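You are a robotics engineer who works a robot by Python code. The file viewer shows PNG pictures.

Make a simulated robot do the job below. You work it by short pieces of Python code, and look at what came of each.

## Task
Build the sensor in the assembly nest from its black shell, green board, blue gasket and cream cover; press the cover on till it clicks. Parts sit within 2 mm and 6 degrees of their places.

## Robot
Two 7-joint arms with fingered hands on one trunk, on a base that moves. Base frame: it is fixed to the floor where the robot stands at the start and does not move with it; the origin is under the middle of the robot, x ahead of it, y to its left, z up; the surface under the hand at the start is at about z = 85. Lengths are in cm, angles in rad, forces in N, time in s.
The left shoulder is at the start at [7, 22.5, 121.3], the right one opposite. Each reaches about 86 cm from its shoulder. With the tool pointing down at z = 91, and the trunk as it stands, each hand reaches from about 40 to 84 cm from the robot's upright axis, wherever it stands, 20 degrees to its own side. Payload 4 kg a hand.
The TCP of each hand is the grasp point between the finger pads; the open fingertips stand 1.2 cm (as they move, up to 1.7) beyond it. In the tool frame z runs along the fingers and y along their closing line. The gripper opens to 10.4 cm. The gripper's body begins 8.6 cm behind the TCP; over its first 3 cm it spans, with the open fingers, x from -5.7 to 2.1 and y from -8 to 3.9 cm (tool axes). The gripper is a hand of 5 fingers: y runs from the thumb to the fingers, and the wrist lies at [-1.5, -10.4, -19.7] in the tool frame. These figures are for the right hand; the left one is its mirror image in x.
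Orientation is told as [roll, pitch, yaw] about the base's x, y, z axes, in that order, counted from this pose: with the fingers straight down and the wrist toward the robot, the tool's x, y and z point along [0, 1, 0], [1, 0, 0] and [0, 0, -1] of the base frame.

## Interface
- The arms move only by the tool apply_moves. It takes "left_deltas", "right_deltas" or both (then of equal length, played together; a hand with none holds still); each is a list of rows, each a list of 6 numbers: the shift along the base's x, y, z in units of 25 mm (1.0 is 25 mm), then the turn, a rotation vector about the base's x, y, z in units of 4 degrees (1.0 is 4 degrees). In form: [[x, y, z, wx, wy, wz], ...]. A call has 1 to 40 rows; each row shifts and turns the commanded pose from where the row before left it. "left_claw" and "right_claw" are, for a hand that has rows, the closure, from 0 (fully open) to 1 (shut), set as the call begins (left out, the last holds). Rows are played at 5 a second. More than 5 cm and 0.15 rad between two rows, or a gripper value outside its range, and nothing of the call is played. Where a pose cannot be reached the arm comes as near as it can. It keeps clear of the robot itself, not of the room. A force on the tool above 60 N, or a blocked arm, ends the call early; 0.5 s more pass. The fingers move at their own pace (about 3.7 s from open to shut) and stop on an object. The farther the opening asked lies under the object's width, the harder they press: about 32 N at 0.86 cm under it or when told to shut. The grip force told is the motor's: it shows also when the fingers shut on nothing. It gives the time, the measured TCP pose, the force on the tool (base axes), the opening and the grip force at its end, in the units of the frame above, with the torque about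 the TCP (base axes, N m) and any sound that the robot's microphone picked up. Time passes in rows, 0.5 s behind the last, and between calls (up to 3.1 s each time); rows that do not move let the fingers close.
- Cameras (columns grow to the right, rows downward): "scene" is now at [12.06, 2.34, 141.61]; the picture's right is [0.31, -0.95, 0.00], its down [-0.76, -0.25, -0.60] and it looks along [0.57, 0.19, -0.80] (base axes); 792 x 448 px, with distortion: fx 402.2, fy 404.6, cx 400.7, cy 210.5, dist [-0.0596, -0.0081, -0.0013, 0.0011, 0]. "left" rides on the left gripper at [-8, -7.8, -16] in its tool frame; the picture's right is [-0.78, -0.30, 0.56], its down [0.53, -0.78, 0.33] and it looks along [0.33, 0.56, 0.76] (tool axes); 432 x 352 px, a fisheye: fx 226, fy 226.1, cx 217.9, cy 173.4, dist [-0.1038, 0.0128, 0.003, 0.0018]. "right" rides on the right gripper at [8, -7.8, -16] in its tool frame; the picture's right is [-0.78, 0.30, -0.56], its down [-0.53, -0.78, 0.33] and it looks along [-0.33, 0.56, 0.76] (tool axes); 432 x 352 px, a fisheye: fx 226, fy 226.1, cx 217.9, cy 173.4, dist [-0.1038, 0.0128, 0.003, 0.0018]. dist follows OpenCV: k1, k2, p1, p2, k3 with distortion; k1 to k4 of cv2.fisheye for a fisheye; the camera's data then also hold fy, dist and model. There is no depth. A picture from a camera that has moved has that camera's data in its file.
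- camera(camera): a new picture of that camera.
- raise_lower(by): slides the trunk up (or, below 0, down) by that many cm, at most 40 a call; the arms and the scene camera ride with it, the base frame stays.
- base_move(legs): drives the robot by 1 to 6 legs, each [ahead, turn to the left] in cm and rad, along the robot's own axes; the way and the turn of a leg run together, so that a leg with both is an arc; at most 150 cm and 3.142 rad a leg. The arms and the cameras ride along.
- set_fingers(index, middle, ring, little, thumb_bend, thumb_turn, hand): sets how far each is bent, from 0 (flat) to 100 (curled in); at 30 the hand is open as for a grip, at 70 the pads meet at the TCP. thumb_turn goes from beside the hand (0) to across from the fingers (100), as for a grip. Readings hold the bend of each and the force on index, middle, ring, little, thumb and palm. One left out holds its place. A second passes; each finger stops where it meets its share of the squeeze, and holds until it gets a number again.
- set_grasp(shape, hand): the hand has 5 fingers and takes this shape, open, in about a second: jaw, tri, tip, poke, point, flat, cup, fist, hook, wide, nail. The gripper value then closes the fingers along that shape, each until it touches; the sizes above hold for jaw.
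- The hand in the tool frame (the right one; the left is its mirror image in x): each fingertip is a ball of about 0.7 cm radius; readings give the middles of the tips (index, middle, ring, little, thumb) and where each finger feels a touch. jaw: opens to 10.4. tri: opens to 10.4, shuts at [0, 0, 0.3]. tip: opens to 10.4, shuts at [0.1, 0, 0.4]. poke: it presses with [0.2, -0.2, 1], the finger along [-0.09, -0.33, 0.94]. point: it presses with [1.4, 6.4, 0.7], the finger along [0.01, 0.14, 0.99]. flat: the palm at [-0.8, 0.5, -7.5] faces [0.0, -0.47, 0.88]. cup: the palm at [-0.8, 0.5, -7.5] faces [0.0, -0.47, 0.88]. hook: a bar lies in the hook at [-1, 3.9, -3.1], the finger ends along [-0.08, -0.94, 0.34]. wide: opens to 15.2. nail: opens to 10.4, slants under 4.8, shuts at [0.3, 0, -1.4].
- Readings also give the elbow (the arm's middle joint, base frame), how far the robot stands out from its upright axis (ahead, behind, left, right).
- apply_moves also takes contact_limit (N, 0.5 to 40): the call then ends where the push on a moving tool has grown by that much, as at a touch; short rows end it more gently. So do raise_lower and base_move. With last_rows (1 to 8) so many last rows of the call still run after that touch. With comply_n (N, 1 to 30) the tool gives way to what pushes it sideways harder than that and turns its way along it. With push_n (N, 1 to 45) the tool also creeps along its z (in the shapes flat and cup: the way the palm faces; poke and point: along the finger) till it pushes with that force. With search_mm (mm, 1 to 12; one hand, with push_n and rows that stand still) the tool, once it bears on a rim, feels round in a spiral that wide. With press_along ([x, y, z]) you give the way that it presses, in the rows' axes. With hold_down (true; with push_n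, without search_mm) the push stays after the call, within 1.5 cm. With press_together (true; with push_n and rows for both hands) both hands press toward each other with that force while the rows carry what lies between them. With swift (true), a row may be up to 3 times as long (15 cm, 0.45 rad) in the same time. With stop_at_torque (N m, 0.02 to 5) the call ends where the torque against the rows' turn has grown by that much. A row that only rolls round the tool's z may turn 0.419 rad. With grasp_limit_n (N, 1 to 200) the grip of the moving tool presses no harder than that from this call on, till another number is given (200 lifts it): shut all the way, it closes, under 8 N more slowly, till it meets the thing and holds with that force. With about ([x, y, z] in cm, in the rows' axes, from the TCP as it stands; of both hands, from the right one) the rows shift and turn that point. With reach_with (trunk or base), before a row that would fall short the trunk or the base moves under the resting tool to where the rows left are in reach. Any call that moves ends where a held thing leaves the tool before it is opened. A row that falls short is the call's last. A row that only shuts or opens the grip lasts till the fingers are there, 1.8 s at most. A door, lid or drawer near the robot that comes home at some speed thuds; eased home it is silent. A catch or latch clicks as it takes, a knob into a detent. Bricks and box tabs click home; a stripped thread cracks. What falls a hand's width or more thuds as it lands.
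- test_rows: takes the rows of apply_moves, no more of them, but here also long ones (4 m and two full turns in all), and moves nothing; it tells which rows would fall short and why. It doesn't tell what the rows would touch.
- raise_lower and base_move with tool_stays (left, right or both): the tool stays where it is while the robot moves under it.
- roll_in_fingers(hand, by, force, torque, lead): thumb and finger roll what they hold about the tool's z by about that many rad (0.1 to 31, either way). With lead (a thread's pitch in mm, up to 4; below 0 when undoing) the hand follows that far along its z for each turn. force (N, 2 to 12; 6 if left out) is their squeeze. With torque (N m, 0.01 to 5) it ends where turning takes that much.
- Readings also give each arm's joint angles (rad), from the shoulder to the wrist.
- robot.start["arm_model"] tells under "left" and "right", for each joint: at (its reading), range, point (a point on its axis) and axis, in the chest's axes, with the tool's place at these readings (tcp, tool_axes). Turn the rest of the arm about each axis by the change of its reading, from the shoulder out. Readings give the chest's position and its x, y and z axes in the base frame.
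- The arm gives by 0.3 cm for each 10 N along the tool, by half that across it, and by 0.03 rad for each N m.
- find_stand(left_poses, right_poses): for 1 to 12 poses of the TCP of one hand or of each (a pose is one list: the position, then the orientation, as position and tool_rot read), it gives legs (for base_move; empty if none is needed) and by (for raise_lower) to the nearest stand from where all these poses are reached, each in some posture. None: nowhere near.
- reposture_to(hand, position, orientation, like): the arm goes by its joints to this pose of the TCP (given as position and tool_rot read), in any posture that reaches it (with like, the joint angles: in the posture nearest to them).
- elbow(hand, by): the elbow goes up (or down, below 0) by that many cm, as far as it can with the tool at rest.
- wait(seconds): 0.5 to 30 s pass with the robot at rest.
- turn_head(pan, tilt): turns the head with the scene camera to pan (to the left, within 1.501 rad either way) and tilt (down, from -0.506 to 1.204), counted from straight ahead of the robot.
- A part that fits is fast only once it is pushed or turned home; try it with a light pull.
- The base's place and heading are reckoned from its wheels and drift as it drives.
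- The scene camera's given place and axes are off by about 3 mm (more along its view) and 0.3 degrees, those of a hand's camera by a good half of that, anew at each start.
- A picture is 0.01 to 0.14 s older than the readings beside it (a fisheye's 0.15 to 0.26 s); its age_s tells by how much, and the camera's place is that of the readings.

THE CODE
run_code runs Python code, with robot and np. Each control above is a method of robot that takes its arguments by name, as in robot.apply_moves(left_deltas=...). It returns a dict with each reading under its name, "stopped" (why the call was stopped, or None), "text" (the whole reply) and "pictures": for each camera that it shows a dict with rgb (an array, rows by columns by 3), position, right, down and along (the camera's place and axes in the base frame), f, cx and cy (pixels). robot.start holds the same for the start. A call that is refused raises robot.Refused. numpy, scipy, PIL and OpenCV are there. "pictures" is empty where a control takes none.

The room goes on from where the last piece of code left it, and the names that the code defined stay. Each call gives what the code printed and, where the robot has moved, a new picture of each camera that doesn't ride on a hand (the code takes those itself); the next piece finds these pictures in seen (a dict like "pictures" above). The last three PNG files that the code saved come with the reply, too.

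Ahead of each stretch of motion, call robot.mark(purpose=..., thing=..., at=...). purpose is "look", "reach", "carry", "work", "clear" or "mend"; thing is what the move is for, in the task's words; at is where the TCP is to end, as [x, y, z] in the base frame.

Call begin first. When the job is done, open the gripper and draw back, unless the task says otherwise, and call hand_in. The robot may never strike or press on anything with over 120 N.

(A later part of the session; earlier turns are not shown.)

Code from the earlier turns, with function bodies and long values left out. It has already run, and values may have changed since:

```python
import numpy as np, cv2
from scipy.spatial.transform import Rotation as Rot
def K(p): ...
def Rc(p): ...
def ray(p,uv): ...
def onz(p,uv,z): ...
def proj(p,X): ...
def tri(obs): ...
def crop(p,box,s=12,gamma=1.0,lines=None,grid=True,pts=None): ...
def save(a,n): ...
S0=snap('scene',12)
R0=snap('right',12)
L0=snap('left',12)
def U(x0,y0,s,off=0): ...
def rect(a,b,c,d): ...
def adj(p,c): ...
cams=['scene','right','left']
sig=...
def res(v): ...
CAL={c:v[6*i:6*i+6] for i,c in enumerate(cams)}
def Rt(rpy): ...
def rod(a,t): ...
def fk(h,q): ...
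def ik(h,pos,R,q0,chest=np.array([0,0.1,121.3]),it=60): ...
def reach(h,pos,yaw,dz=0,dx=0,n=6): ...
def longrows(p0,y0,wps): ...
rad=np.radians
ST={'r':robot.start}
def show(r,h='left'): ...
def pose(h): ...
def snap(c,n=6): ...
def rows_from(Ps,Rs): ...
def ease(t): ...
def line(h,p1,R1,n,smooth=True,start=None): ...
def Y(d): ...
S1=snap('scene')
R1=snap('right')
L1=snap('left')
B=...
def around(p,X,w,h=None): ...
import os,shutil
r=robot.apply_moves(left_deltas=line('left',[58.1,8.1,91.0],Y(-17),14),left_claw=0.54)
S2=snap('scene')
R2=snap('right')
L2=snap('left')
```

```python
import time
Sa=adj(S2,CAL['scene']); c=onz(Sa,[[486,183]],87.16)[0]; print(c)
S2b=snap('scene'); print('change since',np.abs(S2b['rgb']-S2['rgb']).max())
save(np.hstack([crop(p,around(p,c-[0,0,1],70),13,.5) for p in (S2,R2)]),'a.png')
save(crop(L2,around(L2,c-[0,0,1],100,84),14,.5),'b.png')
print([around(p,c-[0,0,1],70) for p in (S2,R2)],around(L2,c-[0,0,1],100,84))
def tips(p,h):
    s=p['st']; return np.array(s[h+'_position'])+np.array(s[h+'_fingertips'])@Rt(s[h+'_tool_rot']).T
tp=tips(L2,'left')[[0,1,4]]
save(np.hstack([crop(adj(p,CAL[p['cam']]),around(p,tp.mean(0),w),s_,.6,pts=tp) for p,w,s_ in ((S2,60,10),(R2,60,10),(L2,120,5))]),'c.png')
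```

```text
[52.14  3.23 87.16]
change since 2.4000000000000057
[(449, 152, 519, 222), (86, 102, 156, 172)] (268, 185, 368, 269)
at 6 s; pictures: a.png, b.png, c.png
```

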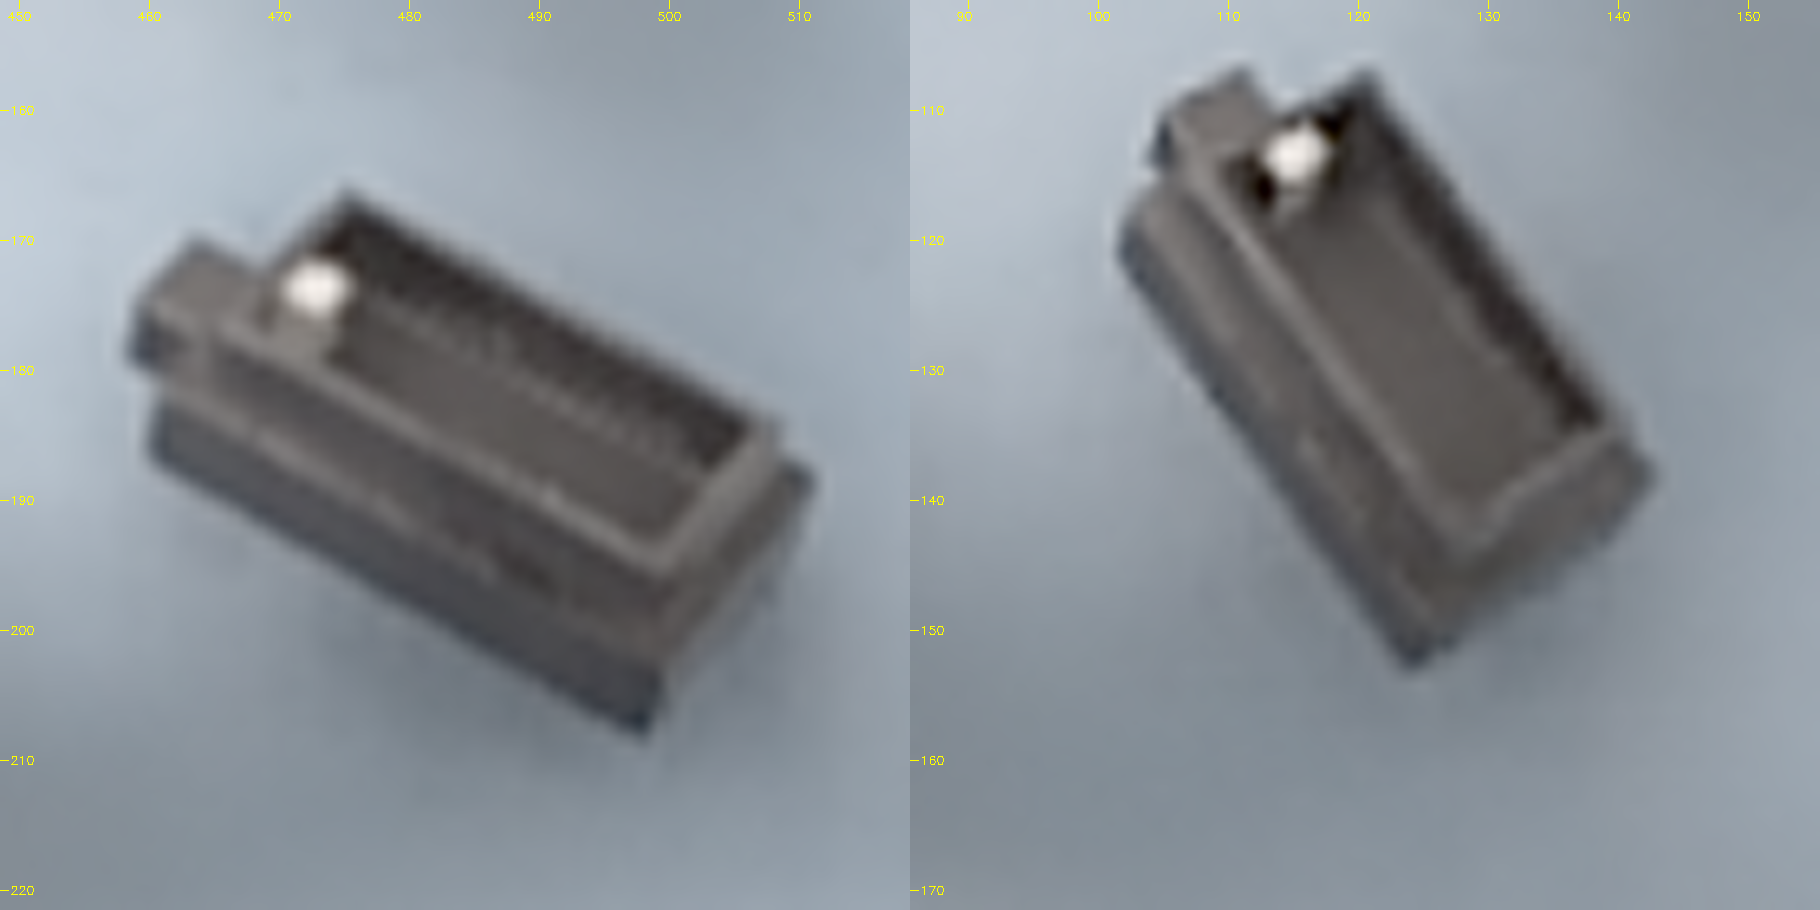

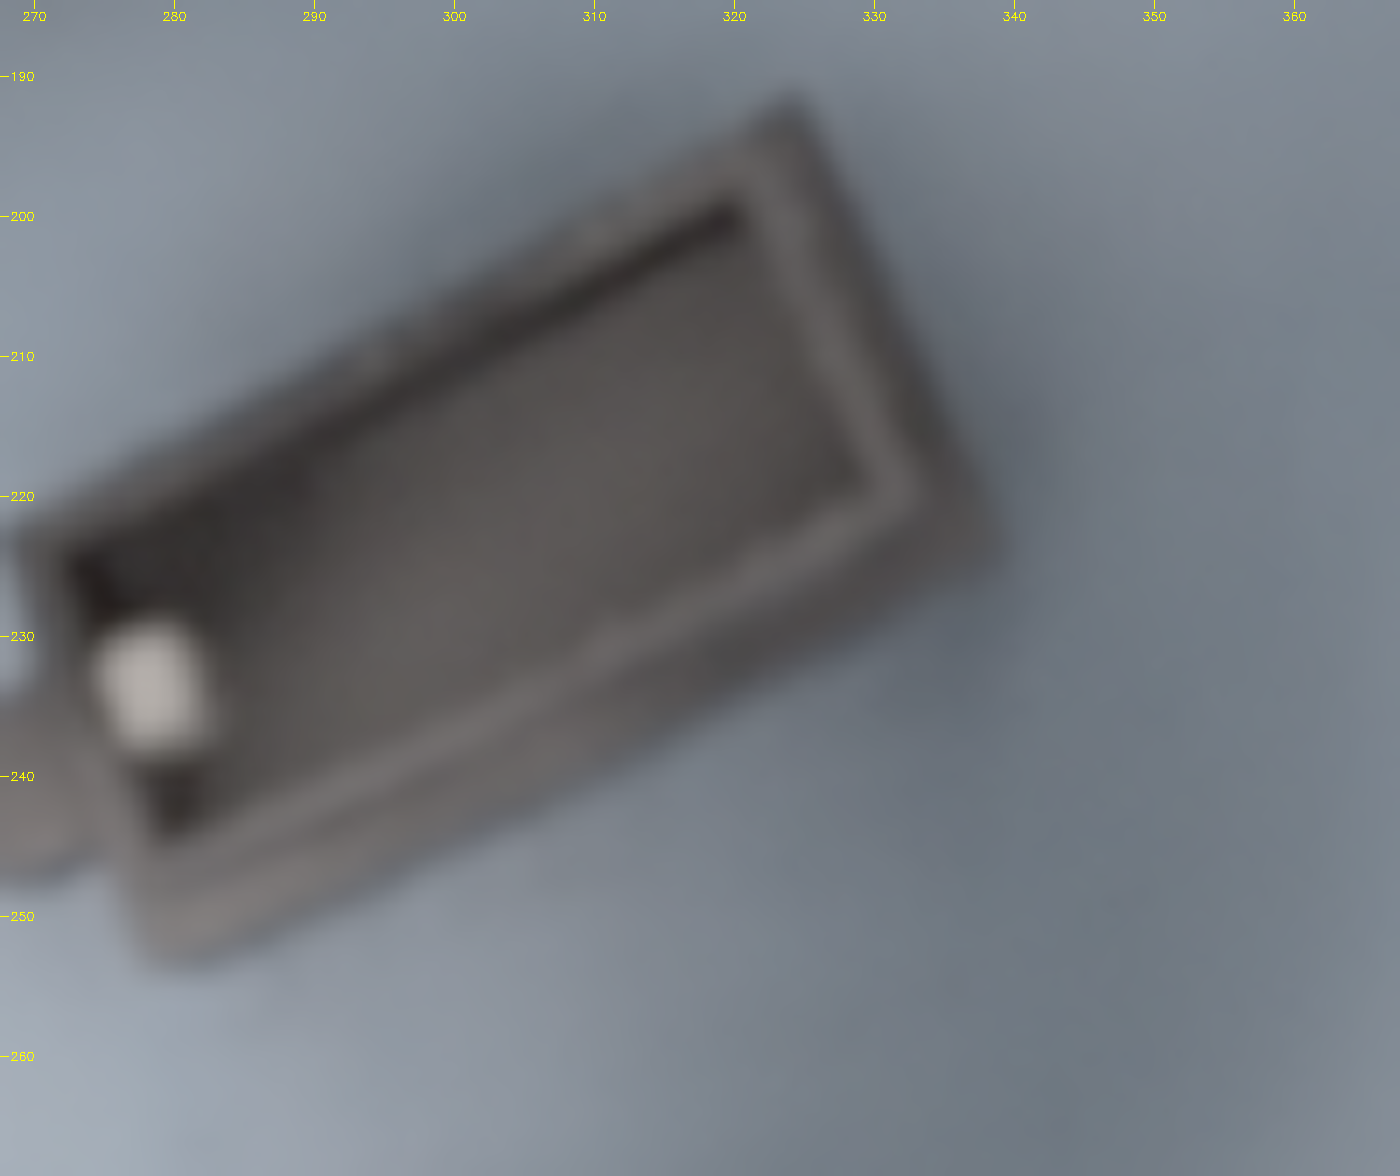

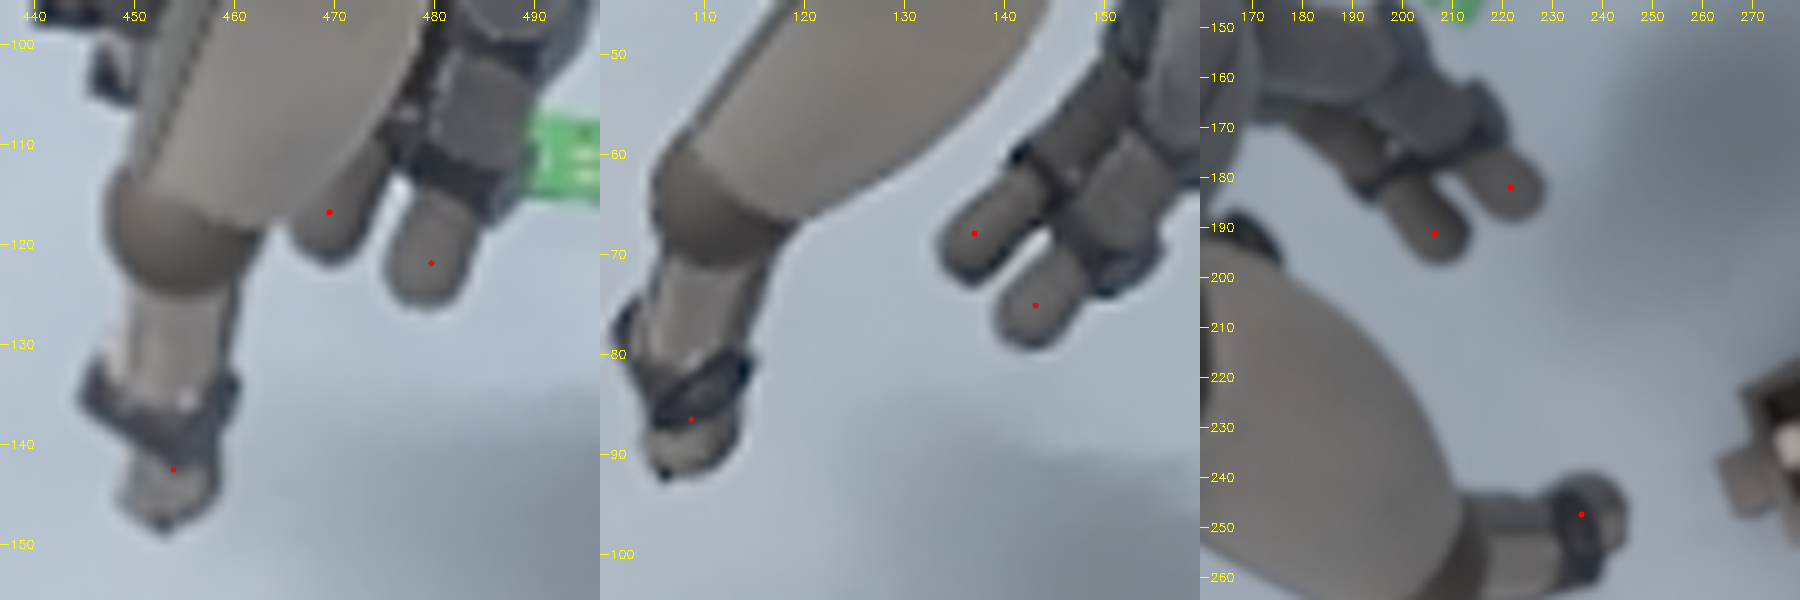

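```python
PRM={};PRI={};STEP={}
def par(n,v,s,st=.03): PRM[n]=float(v); PRI[n]=(float(v),s); STEP[n]=st
for c_ in cams:
    for i in range(6):
        par(f'{c_}{i}',0,sig[c_][i],.03 if i<3 else .0008); PRM[f'{c_}{i}']=CAL[c_][i]
class Track(dict):
    def __init__(s,d): super().__init__(d); s.used=set()
    def __getitem__(s,k): s.used.add(k); return dict.__getitem__(s,k)
def campose(p,q):
    c=np.array([q[f"{p['cam']}{i}"] for i in range(6)]); R=Rc(p)
    o=np.array(p['position'])+R@c[:3]; R=R@Rot.from_rotvec(c[3:]).as_matrix()
    if 'id' in p: R=R@Rot.from_rotvec([q[p['id']+'_a'],q[p['id']+'_b'],0]).as_matrix()
    return o,R
def cal(p):
    o,R=campose(p,PRM); q=dict(p); q['position']=o; q['right'],q['down'],q['along']=R.T; return q
def reg(p,name,s=None):
    p['id']=name; s=s or (.0007 if p['cam']=='scene' else .0015)
    par(name+'_a',0,s,.0008); par(name+'_b',0,s,.0008); return p
def cast(o,R,D,groups):
    n=D.shape[1]; tb=np.full(n,1e9,np.float32); lab=np.zeros(n,np.int32)
    for Rg,tg,prims in groups:
        d=(Rg.T@R).astype(np.float32)@D; oo=(Rg.T@(o-tg)).astype(np.float32); d[np.abs(d)<1e-7]=1e-7; inv=1/d
        for pr in prims:
            if pr[0]=='b':
                a=(np.float32(pr[1])-oo)[:,None]*inv; b=(np.float32(pr[2])-oo)[:,None]*inv
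                lo=np.minimum(a,b); tn=lo.max(0); i=np.nonzero((tn<np.maximum(a,b).min(0))&(tn<tb))[0]
                tb[i]=tn[i]; lab[i]=pr[3]*3+lo[:,i].argmax(0)
            else:
                _,cx,cy,rr,z0,z1,l=pr; ox,oy=oo[0]-cx,oo[1]-cy
                A=d[0]**2+d[1]**2; B=ox*d[0]+oy*d[1]; dis=rr*rr*A-(ox*d[1]-oy*d[0])**2; sq=np.sqrt(np.maximum(dis,0))
                t0=(-B-sq)/A; t1=(-B+sq)/A; a=(z0-oo[2])*inv[2]; b=(z1-oo[2])*inv[2]; zl=np.minimum(a,b)
                tn=np.maximum(t0,zl); i=np.nonzero((dis>0)&(tn<np.minimum(t1,np.maximum(a,b)))&(tn<tb))[0]
                tb[i]=tn[i]; lab[i]=l*3+2*(zl[i]>t0[i])
    return lab
PSF={'scene':(.55,.5,1.2),'right':(.55,.4,1.2),'left':(1.1,0,2)}
def blur(a,c):
    s1,k,s2=PSF[c]; g=cv2.GaussianBlur(a,(0,0),s1)
    return g*(1+k)-k*cv2.GaussianBlur(g,(0,0),s2) if k else g
def corners(groups):
    o=[]
    for R,t,prims in groups:
        for pr in prims:
            lo,hi=(pr[1],pr[2]) if pr[0]=='b' else ([pr[1]-pr[3],pr[2]-pr[3],pr[4]],[pr[1]+pr[3],pr[2]+pr[3],pr[5]])
            o+=[R@[x,y,z]+t for x in(lo[0],hi[0]) for y in(lo[1],hi[1]) for z in(lo[2],hi[2])]
    return np.array(o)
NS=13
class View:
    def __init__(s,p,model,ex=(),band=None,roi=None):
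        s.p=p; s.model=model; q=Track(PRM); g=model(q); campose(p,q); s.names=sorted(q.used)
        u=proj(cal(p),corners(roi(PRM) if roi else g)); H,W=p['rgb'].shape[:2]
        x0,y0=np.maximum(u.min(0).astype(int)-7,0); x1,y1=np.minimum(u.max(0).astype(int)+8,[W,H]); s.box=(x0,y0,x1,y1)
        s.h,s.w=y1-y0,x1-x0; yy,xx=np.mgrid[y0:y1,x0:x1]; s.xy=np.c_[xx.ravel(),yy.ravel()].astype(float)
        off=(np.c_[np.arange(NS)/NS,np.arange(NS)*5%NS/NS][None]+np.random.default_rng(1).random((len(s.xy),1,2)))%1-.5
        s.D=(ray(p,(s.xy[:,None]+off).reshape(-1,2))@Rc(p)).astype(np.float32).reshape(-1,NS,3)
        s.I=p['rgb'][y0:y1,x0:x1].reshape(-1,3).astype(np.float32); m=np.ones((H,W),np.uint8)
        if p['model']=='fisheye': m=cv2.erode((p['rgb'].max(2)>6).astype(np.uint8)|(np.hypot(*(np.mgrid[:H,:W]-np.array([p['cy'],p['cx']])[:,None,None]))<205),np.ones((9,9),np.uint8))
        for e in ex:
            if np.ndim(e)==1: cv2.circle(m,(int(round(e[0])),int(round(e[1]))),int(round(e[2])),0,-1)
            else: cv2.fillPoly(m,[np.round(np.array(e)).astype(np.int32)],0)
        s.m=m[y0:y1,x0:x1].ravel()>0; s.band=band or (4 if p['cam']=='left' else 3)
    def lab(s,q,idx=None):
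        o,R=campose(s.p,q); D=s.D if idx is None else s.D[idx]
        return cast(o,R,np.ascontiguousarray(D.reshape(-1,3).T),s.model(q)).reshape(-1,NS)
    def lin(s,free):
        L=s.lab(PRM); ids=np.unique(L); sh=(s.h,s.w); c=s.p['cam']
        e=(L.min(1)!=L.max(1)).reshape(sh).astype(np.uint8); ker=lambda r:cv2.getStructuringElement(cv2.MORPH_ELLIPSE,(2*r+1,2*r+1))
        m=(cv2.dilate(e,ker(s.band)).ravel()>0)&s.m; near=np.nonzero(cv2.dilate(e,ker(1)).ravel())[0]
        Bs=[];own=[];raw=[];lam=[]
        for k,i in enumerate(ids):
            cov=(L==i).mean(1).astype(np.float32); a=cov.sum(); mu=(s.xy*cov[:,None]).sum(0)/a; u,v=((s.xy-mu)/25).T
            bs=[np.ones_like(u)]+([u,v] if a>15 else [])+([u*u,u*v,v*v] if a>100 else [])
            cb=blur(cov.reshape(sh),c).ravel()
            for j,b in enumerate(bs): Bs.append(cb*b); raw.append(b); own.append(k); lam.append(.02 if j==0 else .1)
        Bs=np.array(Bs).T; raw=np.array(raw).T; own=np.array(own); mean=s.I[m].mean(0); I=s.I[m]-mean; B=Bs[m]; w=np.ones(len(I))
        for it in range(3):
            Gi=np.linalg.inv((B*w[:,None]).T@B+np.diag(lam)); co=Gi@(B*w[:,None]).T@I; rs=I-B@co; n=np.sqrt((rs**2).mean(1)); sg=max(np.median(n)*1.5,1.); w=1/(1+(n/(3*sg))**2)
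        s.syn=(Bs@co+mean); s.mm=m; s.sg=sg
        names=[k for k in s.names if k in free]
        if not names: return names,np.zeros((0,0)),np.zeros(0)
        F=np.stack([raw[near][:,own==k]@co[own==k] for k in range(len(ids))],1); lut=np.full(400,-1); lut[ids]=np.arange(len(ids))
        l0=lut[L[near]]; ar=np.arange(len(near))[:,None]; J=[]
        def img(q):
            l=lut[s.lab(q,near)]; l=np.where(l<0,l0,l); return F[ar,l].mean(1)
        base=F[ar,l0].mean(1)
        for k in names:
            q=dict(PRM); q[k]+=STEP[k]*.6; a=img(q); q[k]-=STEP[k]*1.2; b=img(q); d=np.zeros((len(L),3),np.float32); d[near]=(a-b)/(1.2*STEP[k])
            d=blur(d.reshape(s.h,s.w,3),c).reshape(-1,3)[m]; d=d-B@(Gi@((B*w[:,None]).T@d)); J.append((d*np.sqrt(w)[:,None]).ravel())
        J=np.array(J); rr=(rs*np.sqrt(w)[:,None]).ravel(); sc=1/(sg*8)**2
        return names,J@J.T*sc,J@rr*sc
    def pic(s,size=600,g=.6):
        sc=max(1,size//max(s.w,s.h)); a=crop(s.p,s.box,sc,g); x0,y0,x1,y1=s.box
        yy,xx=np.mgrid[:s.h*sc,:s.w*sc]; uv=np.c_[(xx.ravel()+.5)/sc-.5+x0,(yy.ravel()+.5)/sc-.5+y0]
        o,R=campose(s.p,PRM); L=cast(o,R,np.ascontiguousarray((ray(s.p,uv)@Rc(s.p)).T.astype(np.float32)),s.model(PRM)).reshape(yy.shape)
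        e=np.zeros(L.shape,bool); e[1:]|=L[1:]!=L[:-1]; e[:,1:]|=L[:,1:]!=L[:,:-1]; e&=np.kron(s.m.reshape(s.h,s.w),np.ones((sc,sc)))>0
        a[e]=(.4*a[e]+.6*np.array([255,40,40])).astype(np.uint8); out=np.zeros((size,size,3),np.uint8); out[:a.shape[0],:a.shape[1]]=a[:size,:size]; return out
def fit(views,free,it=4,verbose=True):
    free=[k for k in free if any(k in v.names for v in views)]; ix={k:i for i,k in enumerate(free)}
    for _ in range(it):
        H=np.diag([1/PRI[k][1]**2 for k in free]); g=np.array([(PRI[k][0]-PRM[k])/PRI[k][1]**2 for k in free])
        for v in views:
            n,h,gg=v.lin(ix); i=[ix[k] for k in n]; H[np.ix_(i,i)]+=h; g[i]+=gg
        d=np.linalg.solve(H,g)
        for k in free: PRM[k]+=d[ix[k]]
    sd=np.sqrt(np.diag(np.linalg.inv(H)))
    if verbose: print(', '.join(f'{k}={PRM[k]:.3f}({sd[ix[k]]:.3f})' for k in free),'| last step',np.round(np.abs(d/[STEP[k] for k in free]).max(),2),[round(v.sg,1) for v in views])
def sheet(views,n,cols=3,size=600,g=.6):
    ims=[v.pic(size,g) for v in views]; ims+=[np.zeros_like(ims[0])]*(-len(ims)%cols)
    save(np.vstack([np.hstack(ims[i:i+cols]) for i in range(0,len(ims),cols)]),n)
def Rz(d): return Rot.from_euler('z',d,degrees=True).as_matrix()
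def bx(w,l,z0,z1,lab,x=0,y=0): return ('b',[x-w/2,y-l/2,z0],[x+w/2,y+l/2,z1],lab)
def ring(w,l,wi,li,z0,z1,labs):
    return [('b',[wi/2,-l/2,z0],[w/2,l/2,z1],labs[0]),('b',[-w/2,-l/2,z0],[-wi/2,l/2,z1],labs[1]),('b',[-w/2+.001,li/2,z0],[w/2-.001,l/2+.001,z1-.001],labs[2]),('b',[-w/2+.001,-l/2-.001,z0],[w/2-.001,-li/2,z1-.001],labs[3])]
for k,v_,s_ in [('sW',3.5,.2),('sL',6.5,.2),('sH',1.2,.2),('sw',2.65,.2),('sl',5.65,.2),('sh',2.2,.2),('st',.2,.05),('sf',.9,.3),('sle',1.15,.2),('slw',.2,.1),('skw',1.3,.2),('skl',1.,.2),('skh',.9,.2),('spw',.5,.1),('spl',.4,.1),('sph',1.9,.2),
  ('nW',7.33,.2),('nL',11.56,.2),('nO',-.26,.1),('nH',2.4,.3),('pW',3.7,.2),('pL',6.77,.2),('pD',.6,.2),('kW',1.56,.2),('kL',1.,.2),
  ('gW',3.6,.2),('gL',6.6,.2),('gT',.38,.1),('gH',.3,.1),('cW',3.7,.2),('cL',6.66,.2),('cH',.9,.2),
  ('bW',2.05,.2),('bL',5.1,.2),('bH',.16,.03),('bR',.65,.1),('bC',1.3,.2),('bY',0,.2),('bnw',.7,.1),('bnl',.5,.1),('bcy',-1.55,.2),('bcw',.75,.1)]: par(k,v_,s_,.04)
def shellP(q):
    wi,li=q['sw']-2*q['st'],q['sl']-2*q['st']
    return ring(q['sw'],q['sl'],wi,li,q['sf'],q['sh'],[1,2,3,4])+ring(q['sW'],q['sL'],wi+.01,li+.01,0,q['sH'],[5,6,7,8])+[bx(wi+.1,li+.1,0.01,q['sf'],9),bx(q['skw'],q['skl'],0,q['skh'],10,y=(q['sL']+q['skl'])/2),bx(q['spw'],q['spl'],.1,q['sph'],11,y=(li-q['spl'])/2)]+[bx(q['slw'],li,.1,q['sle'],12,x=s*(wi-q['slw'])/2) for s in(-1,1)]
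def nestP(q):
    W,L,O,H,w,l,kw,kl=[q[k] for k in('nW','nL','nO','nH','pW','pL','kW','kL')]; D=q['pD']
    return [('b',[w/2,O-L/2,-D],[W/2,O+L/2,0],20),('b',[-W/2,O-L/2,-D],[-w/2,O+L/2,0],20),('b',[-W/2,l/2,-D],[W/2,O+L/2,0],20),('b',[kw/2,O-L/2,-D],[W/2,-l/2,0],20),('b',[-W/2,O-L/2,-D],[-kw/2,-l/2,0],20),('b',[-W/2,O-L/2,-D],[W/2,-l/2-kl,0],20),bx(W-.1,L-.1,-H,-D,21,y=O)]+ring(W+.002,L+.002,W-.1,L-.1,-H,-.002,[22,22,22,22])[:0]+[('b',[-W/2-.002,O-L/2,-H],[-W/2+.1,O+L/2,-.002],22),('b',[W/2-.1,O-L/2,-H],[W/2+.002,O+L/2,-.002],22),('b',[-W/2,O-L/2-.002,-H],[W/2,O-L/2+.1,-.002],22),('b',[-W/2,O+L/2-.1,-H],[W/2,O+L/2+.002,-.002],22),bx(q['nbW'],q['nbL'],-H-q['nbH'],-H,23,y=q['nbO'])]
for k,v_,s_ in [('nbW',9.3,.3),('nbL',14.9,.3),('nbH',.6,.1),('nbO',-.26,.2)]: par(k,v_,s_,.04)
def gaskP(q): return ring(q['gW'],q['gL'],q['gW']-2*q['gT'],q['gL']-2*q['gT'],0,q['gH'],[30,30,30,30])
def coverP(q): return [bx(q['cW'],q['cL'],0,q['cH'],35)]
def boardP(q):
    W,L,H,nw,nl=[q[k] for k in('bW','bL','bH','bnw','bnl')]
    return [('b',[-W/2,-L/2,0],[W/2,L/2-nl,H],40),('b',[nw/2,0,0],[W/2,L/2,H],40),('b',[-W/2,0,0],[-nw/2,L/2,H],40),('c',0,q['bY'],q['bR'],H,q['bC'],41),bx(q['bcw'],q['bcw'],H,H+.1,42,y=q['bcy'])]
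def objpar(n,x,y,z,yaw,tilt=False):
    par(n+'x',x,1); par(n+'y',y,1); par(n+'a',yaw,8,.6)
    if z is not None: par(n+'z',z,1)
    if tilt: par(n+'r',0,6,.8); par(n+'p',0,6,1.2)
def opose(q,n):
    R=Rz(q[n+'a'])
    if n+'r' in q: R=R@Rot.from_euler('xy',[q[n+'r'],q[n+'p']],degrees=True).as_matrix()
    return R,np.array([q[n+'x'],q[n+'y'],q[n+'z'] if n+'z' in q else q['zt']])
def M(*items): return lambda q:[(*opose(q,n),f(q)) for n,f in items]
par('zt',84.96,.3)
objpar('N_',45.51,17.85,87.98,0); objpar('S0_',58.15,8.3,None,-17); objpar('S2_',51.9,3.0,None,-17); objpar('G_',40.54,.85,85.97,.4); objpar('C_',42.32,40.87,None,13); objpar('B_',71.45,3.67,None,12)
for n in ['S0','R0','L0','S1','R1','L1','S2','R2','L2']: reg(globals()[n],'i'+n)
t=time.time()
VS=[View(p,M(('S2_',shellP))) for p in (S2,R2,L2)]+[View(p,M(('S0_',shellP))) for p in (S1,R1,L1)]
xya=lambda n:[n+k for k in 'xya']
fit(VS,xya('S2_')+xya('S0_'),8); print(time.time()-t)
sdims=['sW','sL','sH','sw','sl','sh','st','sf','sle','slw','skw','skl','skh','spw','spl','sph']
fit(VS,xya('S2_')+xya('S0_')+sdims+['zt'],4); print(time.time()-t)
sheet(VS,'a.png',g=.5)
```

```text
S2_x=51.895(0.017), S2_y=3.264(0.016), S2_a=-17.756(0.339), S0_x=58.241(0.009), S0_y=8.299(0.009), S0_a=-17.383(0.196) | last step 1.18 [np.float64(6.7), np.float64(4.7), np.float64(4.0), np.float64(6.9), np.float64(7.6), np.float64(2.3)]
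1.3547232151031494
S2_x=51.856(0.019), S2_y=3.351(0.016), S2_a=-18.181(0.320), S0_x=58.185(0.017), S0_y=8.310(0.012), S0_a=-17.164(0.199), sW=3.526(0.027), sL=6.546(0.027), sH=1.186(0.029), sw=2.731(0.023), sl=5.608(0.027), sh=2.244(0.025), st=0.227(0.018), sf=0.782(0.110), sle=1.233(0.059), slw=0.318(0.051), skw=1.387(0.042), skl=1.033(0.032), skh=1.035(0.040), spw=0.614(0.044), spl=0.477(0.038), sph=2.018(0.033), zt=85.032(0.020) | last step 0.8 [np.float64(6.0), np.float64(4.5), np.float64(3.9), np.float64(7.2), np.float64(7.6), np.float64(2.3)]
3.374147891998291
at 6 s; pictures: a.png
```

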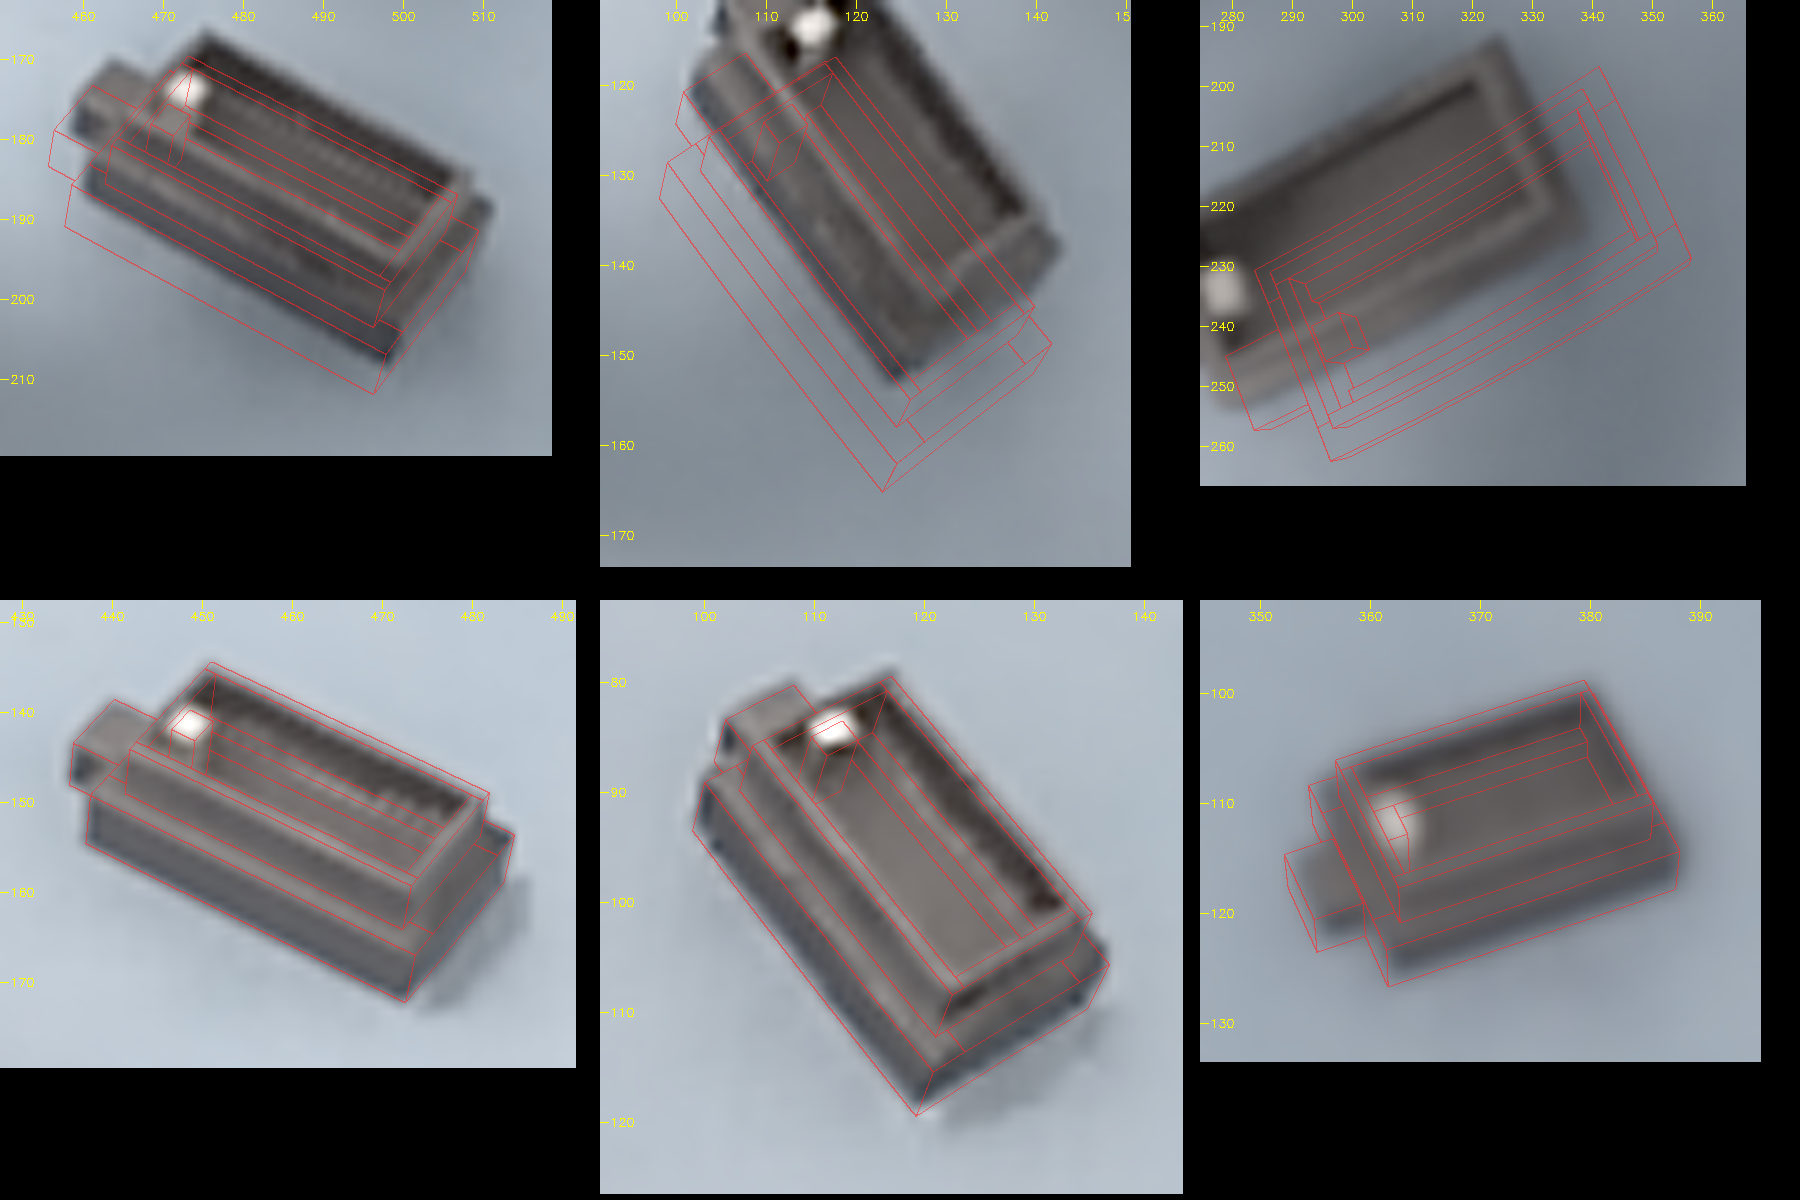

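```python
for p,uv in ((S2,[473,173.5]),(R2,[115.5,113.5]),(L2,[278.3,233.5])): print(p['cam'],p['age_s'],onz(cal(p),[uv],87.0))
S2b=snap('scene');R2b=snap('right');L2b=snap('left')
for a,b in ((S2,S2b),(R2,R2b),(L2,L2b)): print(np.abs(a['rgb']-b['rgb']).max(),b['age_s'])
r=robot.camera(camera='left'); print(r['text'][:300])
```

```text
scene 0.083 [[53.49  5.43 87.  ]]
right 0.218 [[54.47  6.28 87.  ]]
left 0.235 [[54.48  6.35 87.  ]]
2.4000000000000057 0.083
7.0 0.218
9.200000000000017 0.235
taken
at 6 s; pictures: none, as the robot has not moved
```

```python
r=robot.wait(seconds=1.0); show(r)
def snaps(n,which='SRL'):
    for k,c in zip('SRL',cams):
        if k in which: globals()[k+str(n)]=reg(snap(c),'i'+k+str(n))
snaps(3)
save(np.hstack([crop(p,(0,0,432,352),2,.7,grid=False) for p in (L3,R3)]),'a.png')
```

```text
t 7.1 stop: None
   position [58.08, 8.25, 91.07]
   tool_rot [-0.002, 0.003, -0.29]
   ft_force [0.2, -0.4, -0.7]
   torque [0.04, -0.01, 0.03]
   gripper_width 4.76
   gripper_force 0.1
   finger forces [0.1, 0.0, 0.1, 0.0, 0.0, 0.1]
   fingertips [[-0.89, 3.08, 0.44], [0.91, 3.11, 0.36], [2.54, -0.67, -5.53], [3.63, -0.86, -6.23], [-0.03, -3.21, 0.33]]
   joint angles [1.028, 0.464, -0.876, 1.81, 0.717, -1.571, 0.667]
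  + left_mean force [0.16, 0.23, -0.25]
  + right_mean force [-0.24, 0.06, 0.08]
   chest [-0.1, 0.12, 111.35]
at 7 s; pictures: scene, a.png
```

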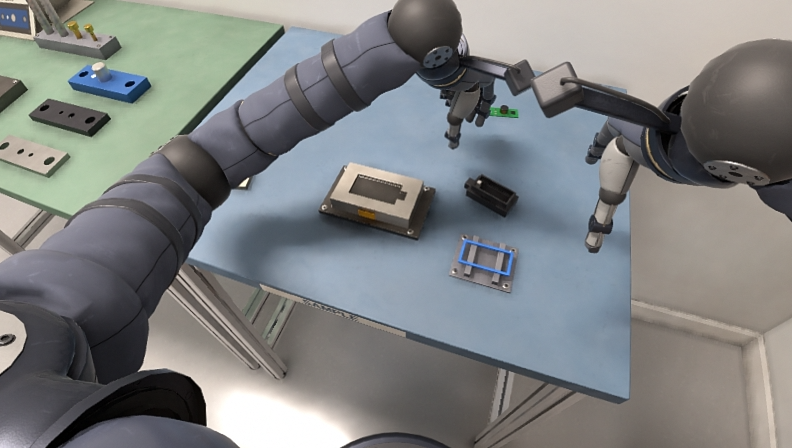

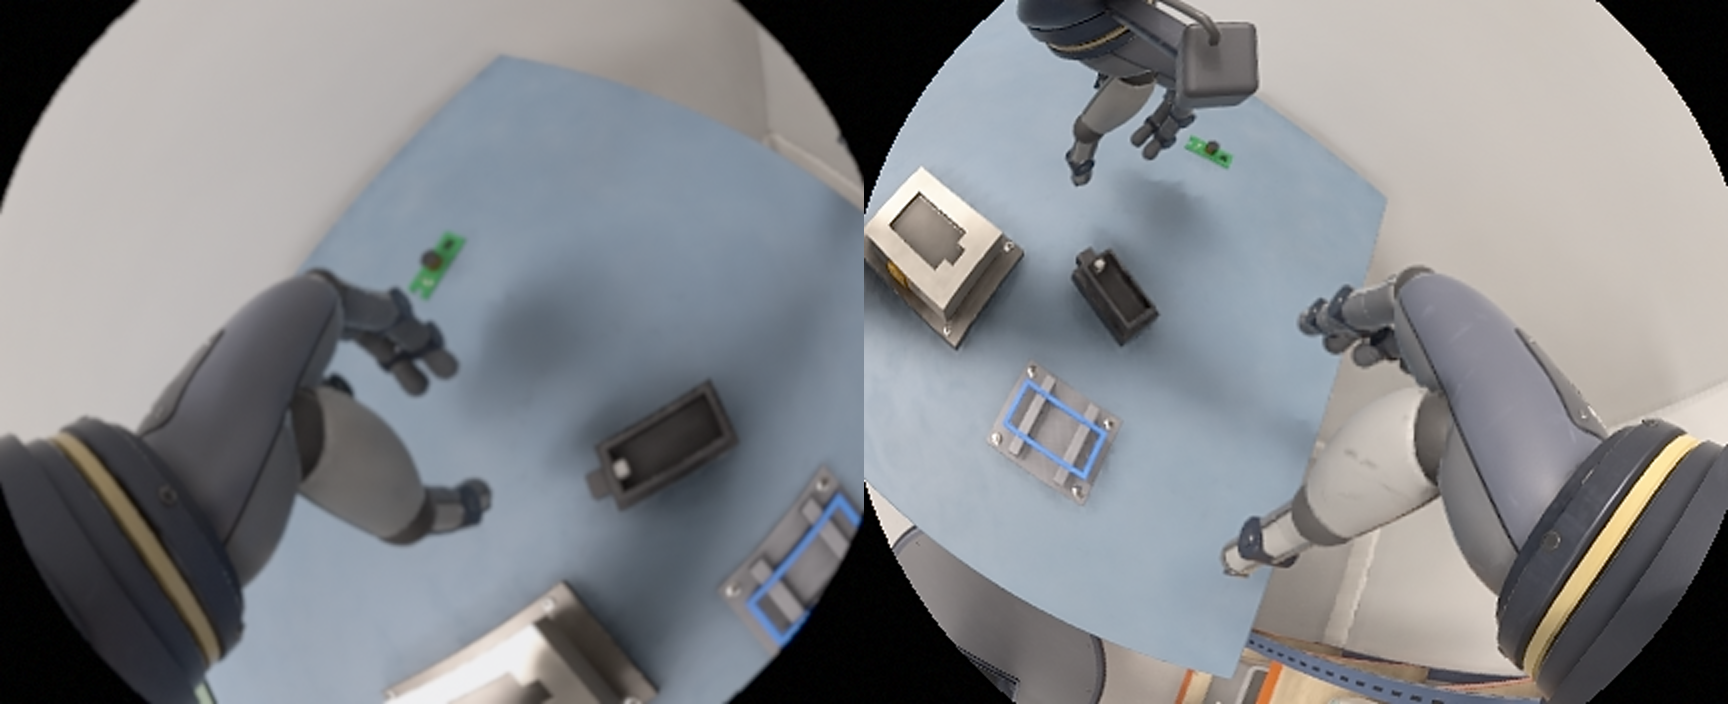

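```python
for p,uv in ((S3,[479.5,183]),(R3,[118,133]),(L3,[311,234])): print(p['cam'],onz(cal(p),[uv],87.0))
pp=onz(cal(L3),[[311,234]],87.0)[0]-Rz(-17)@[0,2.35,0]
objpar('S3_',pp[0],pp[1],None,-17.2)
for k in sdims: PRM[k]=PRI[k][0]
VS3=[View(p,M(('S3_',shellP))) for p in (S3,R3,L3)]; VS0=[View(p,M(('S0_',shellP))) for p in (S1,R1,L1,S0,R0,L0)]
VN=[View(p,M(('N_',nestP))) for p in (S0,R0,L0,S1,R1,L1,S3,R3)]
VG=[View(p,M(('G_',gaskP)),band=2) for p in (S0,R0,S1,R1,S3,R3)]
VB=[View(p,M(('B_',boardP))) for p in (S0,R0,L0,S1,R1,L1,L3)]
VC=[View(p,M(('C_',coverP))) for p in (S0,L0,S1)]+[View(L1,M(('C_',coverP)),ex=[(246,274,14)])]
objs=xya('S3_')+xya('S0_')+xya('N_')+xya('G_')+xya('B_')+xya('C_')
ALL=VS3+VS0+VN+VG+VB+VC
t=time.time(); fit(ALL,objs,5); print(time.time()-t)
fit(ALL,[k for k in PRM],6); print(time.time()-t)
sheet(VS3+VS0[:3],'a.png',g=.5); sheet(VN[:6],'b.png',g=.8); sheet(VG[2:4]+VB[3:]+VC[1:],'c.png',size=500)
```

```text
scene [[51.98  4.14 87.  ]]
right [[51.99  3.98 87.  ]]
left [[52.1   4.17 87.  ]]
S3_x=51.392(0.007), S3_y=2.002(0.006), S3_a=-19.997(0.146), S0_x=58.172(0.006), S0_y=8.329(0.007), S0_a=-17.564(0.130), N_x=45.512(0.003), N_y=17.853(0.003), N_a=0.113(0.044), G_x=40.633(0.009), G_y=0.859(0.010), G_a=0.164(0.211), B_x=71.307(0.010), B_y=3.628(0.010), B_a=11.213(0.260), C_x=42.312(0.006), C_y=40.885(0.008), C_a=12.789(0.145) | last step 0.48 [np.float64(4.0), np.float64(4.6), np.float64(2.6), np.float64(6.8), np.float64(8.0), np.float64(2.3), np.float64(5.9), np.float64(5.9), np.float64(2.2), np.float64(9.0), np.float64(10.2), np.float64(4.7), np.float64(8.5), np.float64(16.2), np.float64(4.5), np.float64(12.1), np.float64(14.1), np.float64(15.4), np.float64(14.3), np.float64(19.3), np.float64(19.4), np.float64(19.7), np.float64(18.0), np.float64(6.6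), np.float64(5.9), np.float64(2.5), np.float64(7.6), np.float64(6.1), np.float64(2.2), np.float64(5.0), np.float64(7.8), np.float64(2.7), np.float64(7.5), np.float64(4.7)]
3.302070379257202
scene0=-0.358(0.007), scene1=0.135(0.007), scene2=0.341(0.009), scene3=0.001(0.000), scene4=-0.005(0.000), scene5=-0.002(0.000), right0=0.141(0.010), right1=-0.003(0.009), right2=0.161(0.009), right3=0.000(0.001), right4=0.002(0.001), right5=0.001(0.000), left0=0.031(0.011), left1=0.102(0.011), left2=-0.170(0.010), left3=-0.001(0.001), left4=-0.002(0.001), left5=0.001(0.000), sW=3.524(0.013), sL=6.627(0.012), sH=1.236(0.018), sw=2.703(0.010), sl=5.735(0.013), sh=2.202(0.013), st=0.214(0.008), sf=1.149(0.044), sle=1.247(0.041), slw=0.104(0.035), skw=1.331(0.020), skl=0.990(0.014), skh=1.005(0.023), spw=0.636(0.012), spl=0.522(0.013), sph=2.035(0.012), nW=7.226(0.007), nL=11.526(0.008), nO=-0.246(0.006), nH=2.301(0.013), pW=3.729(0.009), pL=6.832(0.010), pD=0.675(0.029), kW=1.544(0.018), kL=1.033(0.013), gW=3.631(0.018), gL=6.632(0.019), gT=0.379(0.013), gH=0.409(0.033), cW=3.665(0.013), cL=6.656(0.012), cH=0.902(0.014), bW=2.162(0.022), bL=5.143(0.026), bH=0.163(0.018), bR=0.682(0.016), bC=1.113(0.027), bY=-0.028(0.018), bnw=0.712(0.051), bnl=0.466(0.040), bcy=-1.655(0.035), bcw=0.794(0.044), nbW=9.129(0.011), nbL=14.899(0.014), nbH=0.702(0.022), nbO=-0.234(0.010), zt=85.053(0.009), N_x=45.534(0.006), N_y=17.851(0.008), N_a=0.084(0.037), N_z=87.952(0.007), S0_x=58.158(0.009), S0_y=8.320(0.007), S0_a=-17.477(0.107), G_x=40.582(0.015), G_y=0.855(0.011), G_a=0.013(0.207), G_z=86.010(0.028), C_x=42.338(0.010), C_y=40.921(0.011), C_a=12.784(0.130), B_x=71.299(0.017), B_y=3.635(0.013), B_a=10.880(0.273), iS0_a=-0.000(0.000), iS0_b=0.000(0.000), iR0_a=0.000(0.001), iR0_b=0.001(0.001), iL0_a=-0.000(0.001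), iL0_b=0.001(0.001), iS1_a=0.000(0.000), iS1_b=-0.000(0.000), iR1_a=-0.003(0.001), iR1_b=0.000(0.001), iL1_a=0.001(0.001), iL1_b=-0.002(0.001), iS3_a=0.000(0.000), iS3_b=-0.000(0.000), iR3_a=0.003(0.001), iR3_b=-0.001(0.001), iL3_a=-0.000(0.001), iL3_b=0.000(0.001), S3_x=51.370(0.009), S3_y=2.040(0.008), S3_a=-19.844(0.126) | last step 0.59 [np.float64(3.4), np.float64(4.1), np.float64(2.4), np.float64(5.4), np.float64(5.9), np.float64(1.7), np.float64(5.2), np.float64(5.5), np.float64(1.7), np.float64(8.3), np.float64(8.7), np.float64(4.1), np.float64(8.2), np.float64(10.5), np.float64(3.6), np.float64(11.0), np.float64(13.0), np.float64(14.3), np.float64(13.0), np.float64(17.4), np.float64(15.6), np.float64(18.1), np.float64(16.2), np.float64(6.3), np.float64(5.6), np.float64(2.2), np.float64(6.5), np.float64(5.7), np.float64(2.1), np.float64(3.4), np.float64(7.6), np.float64(2.6), np.float64(7.1), np.float64(2.4)]
19.11327290534973
at 7 s; pictures: a.png, b.png, c.png
```

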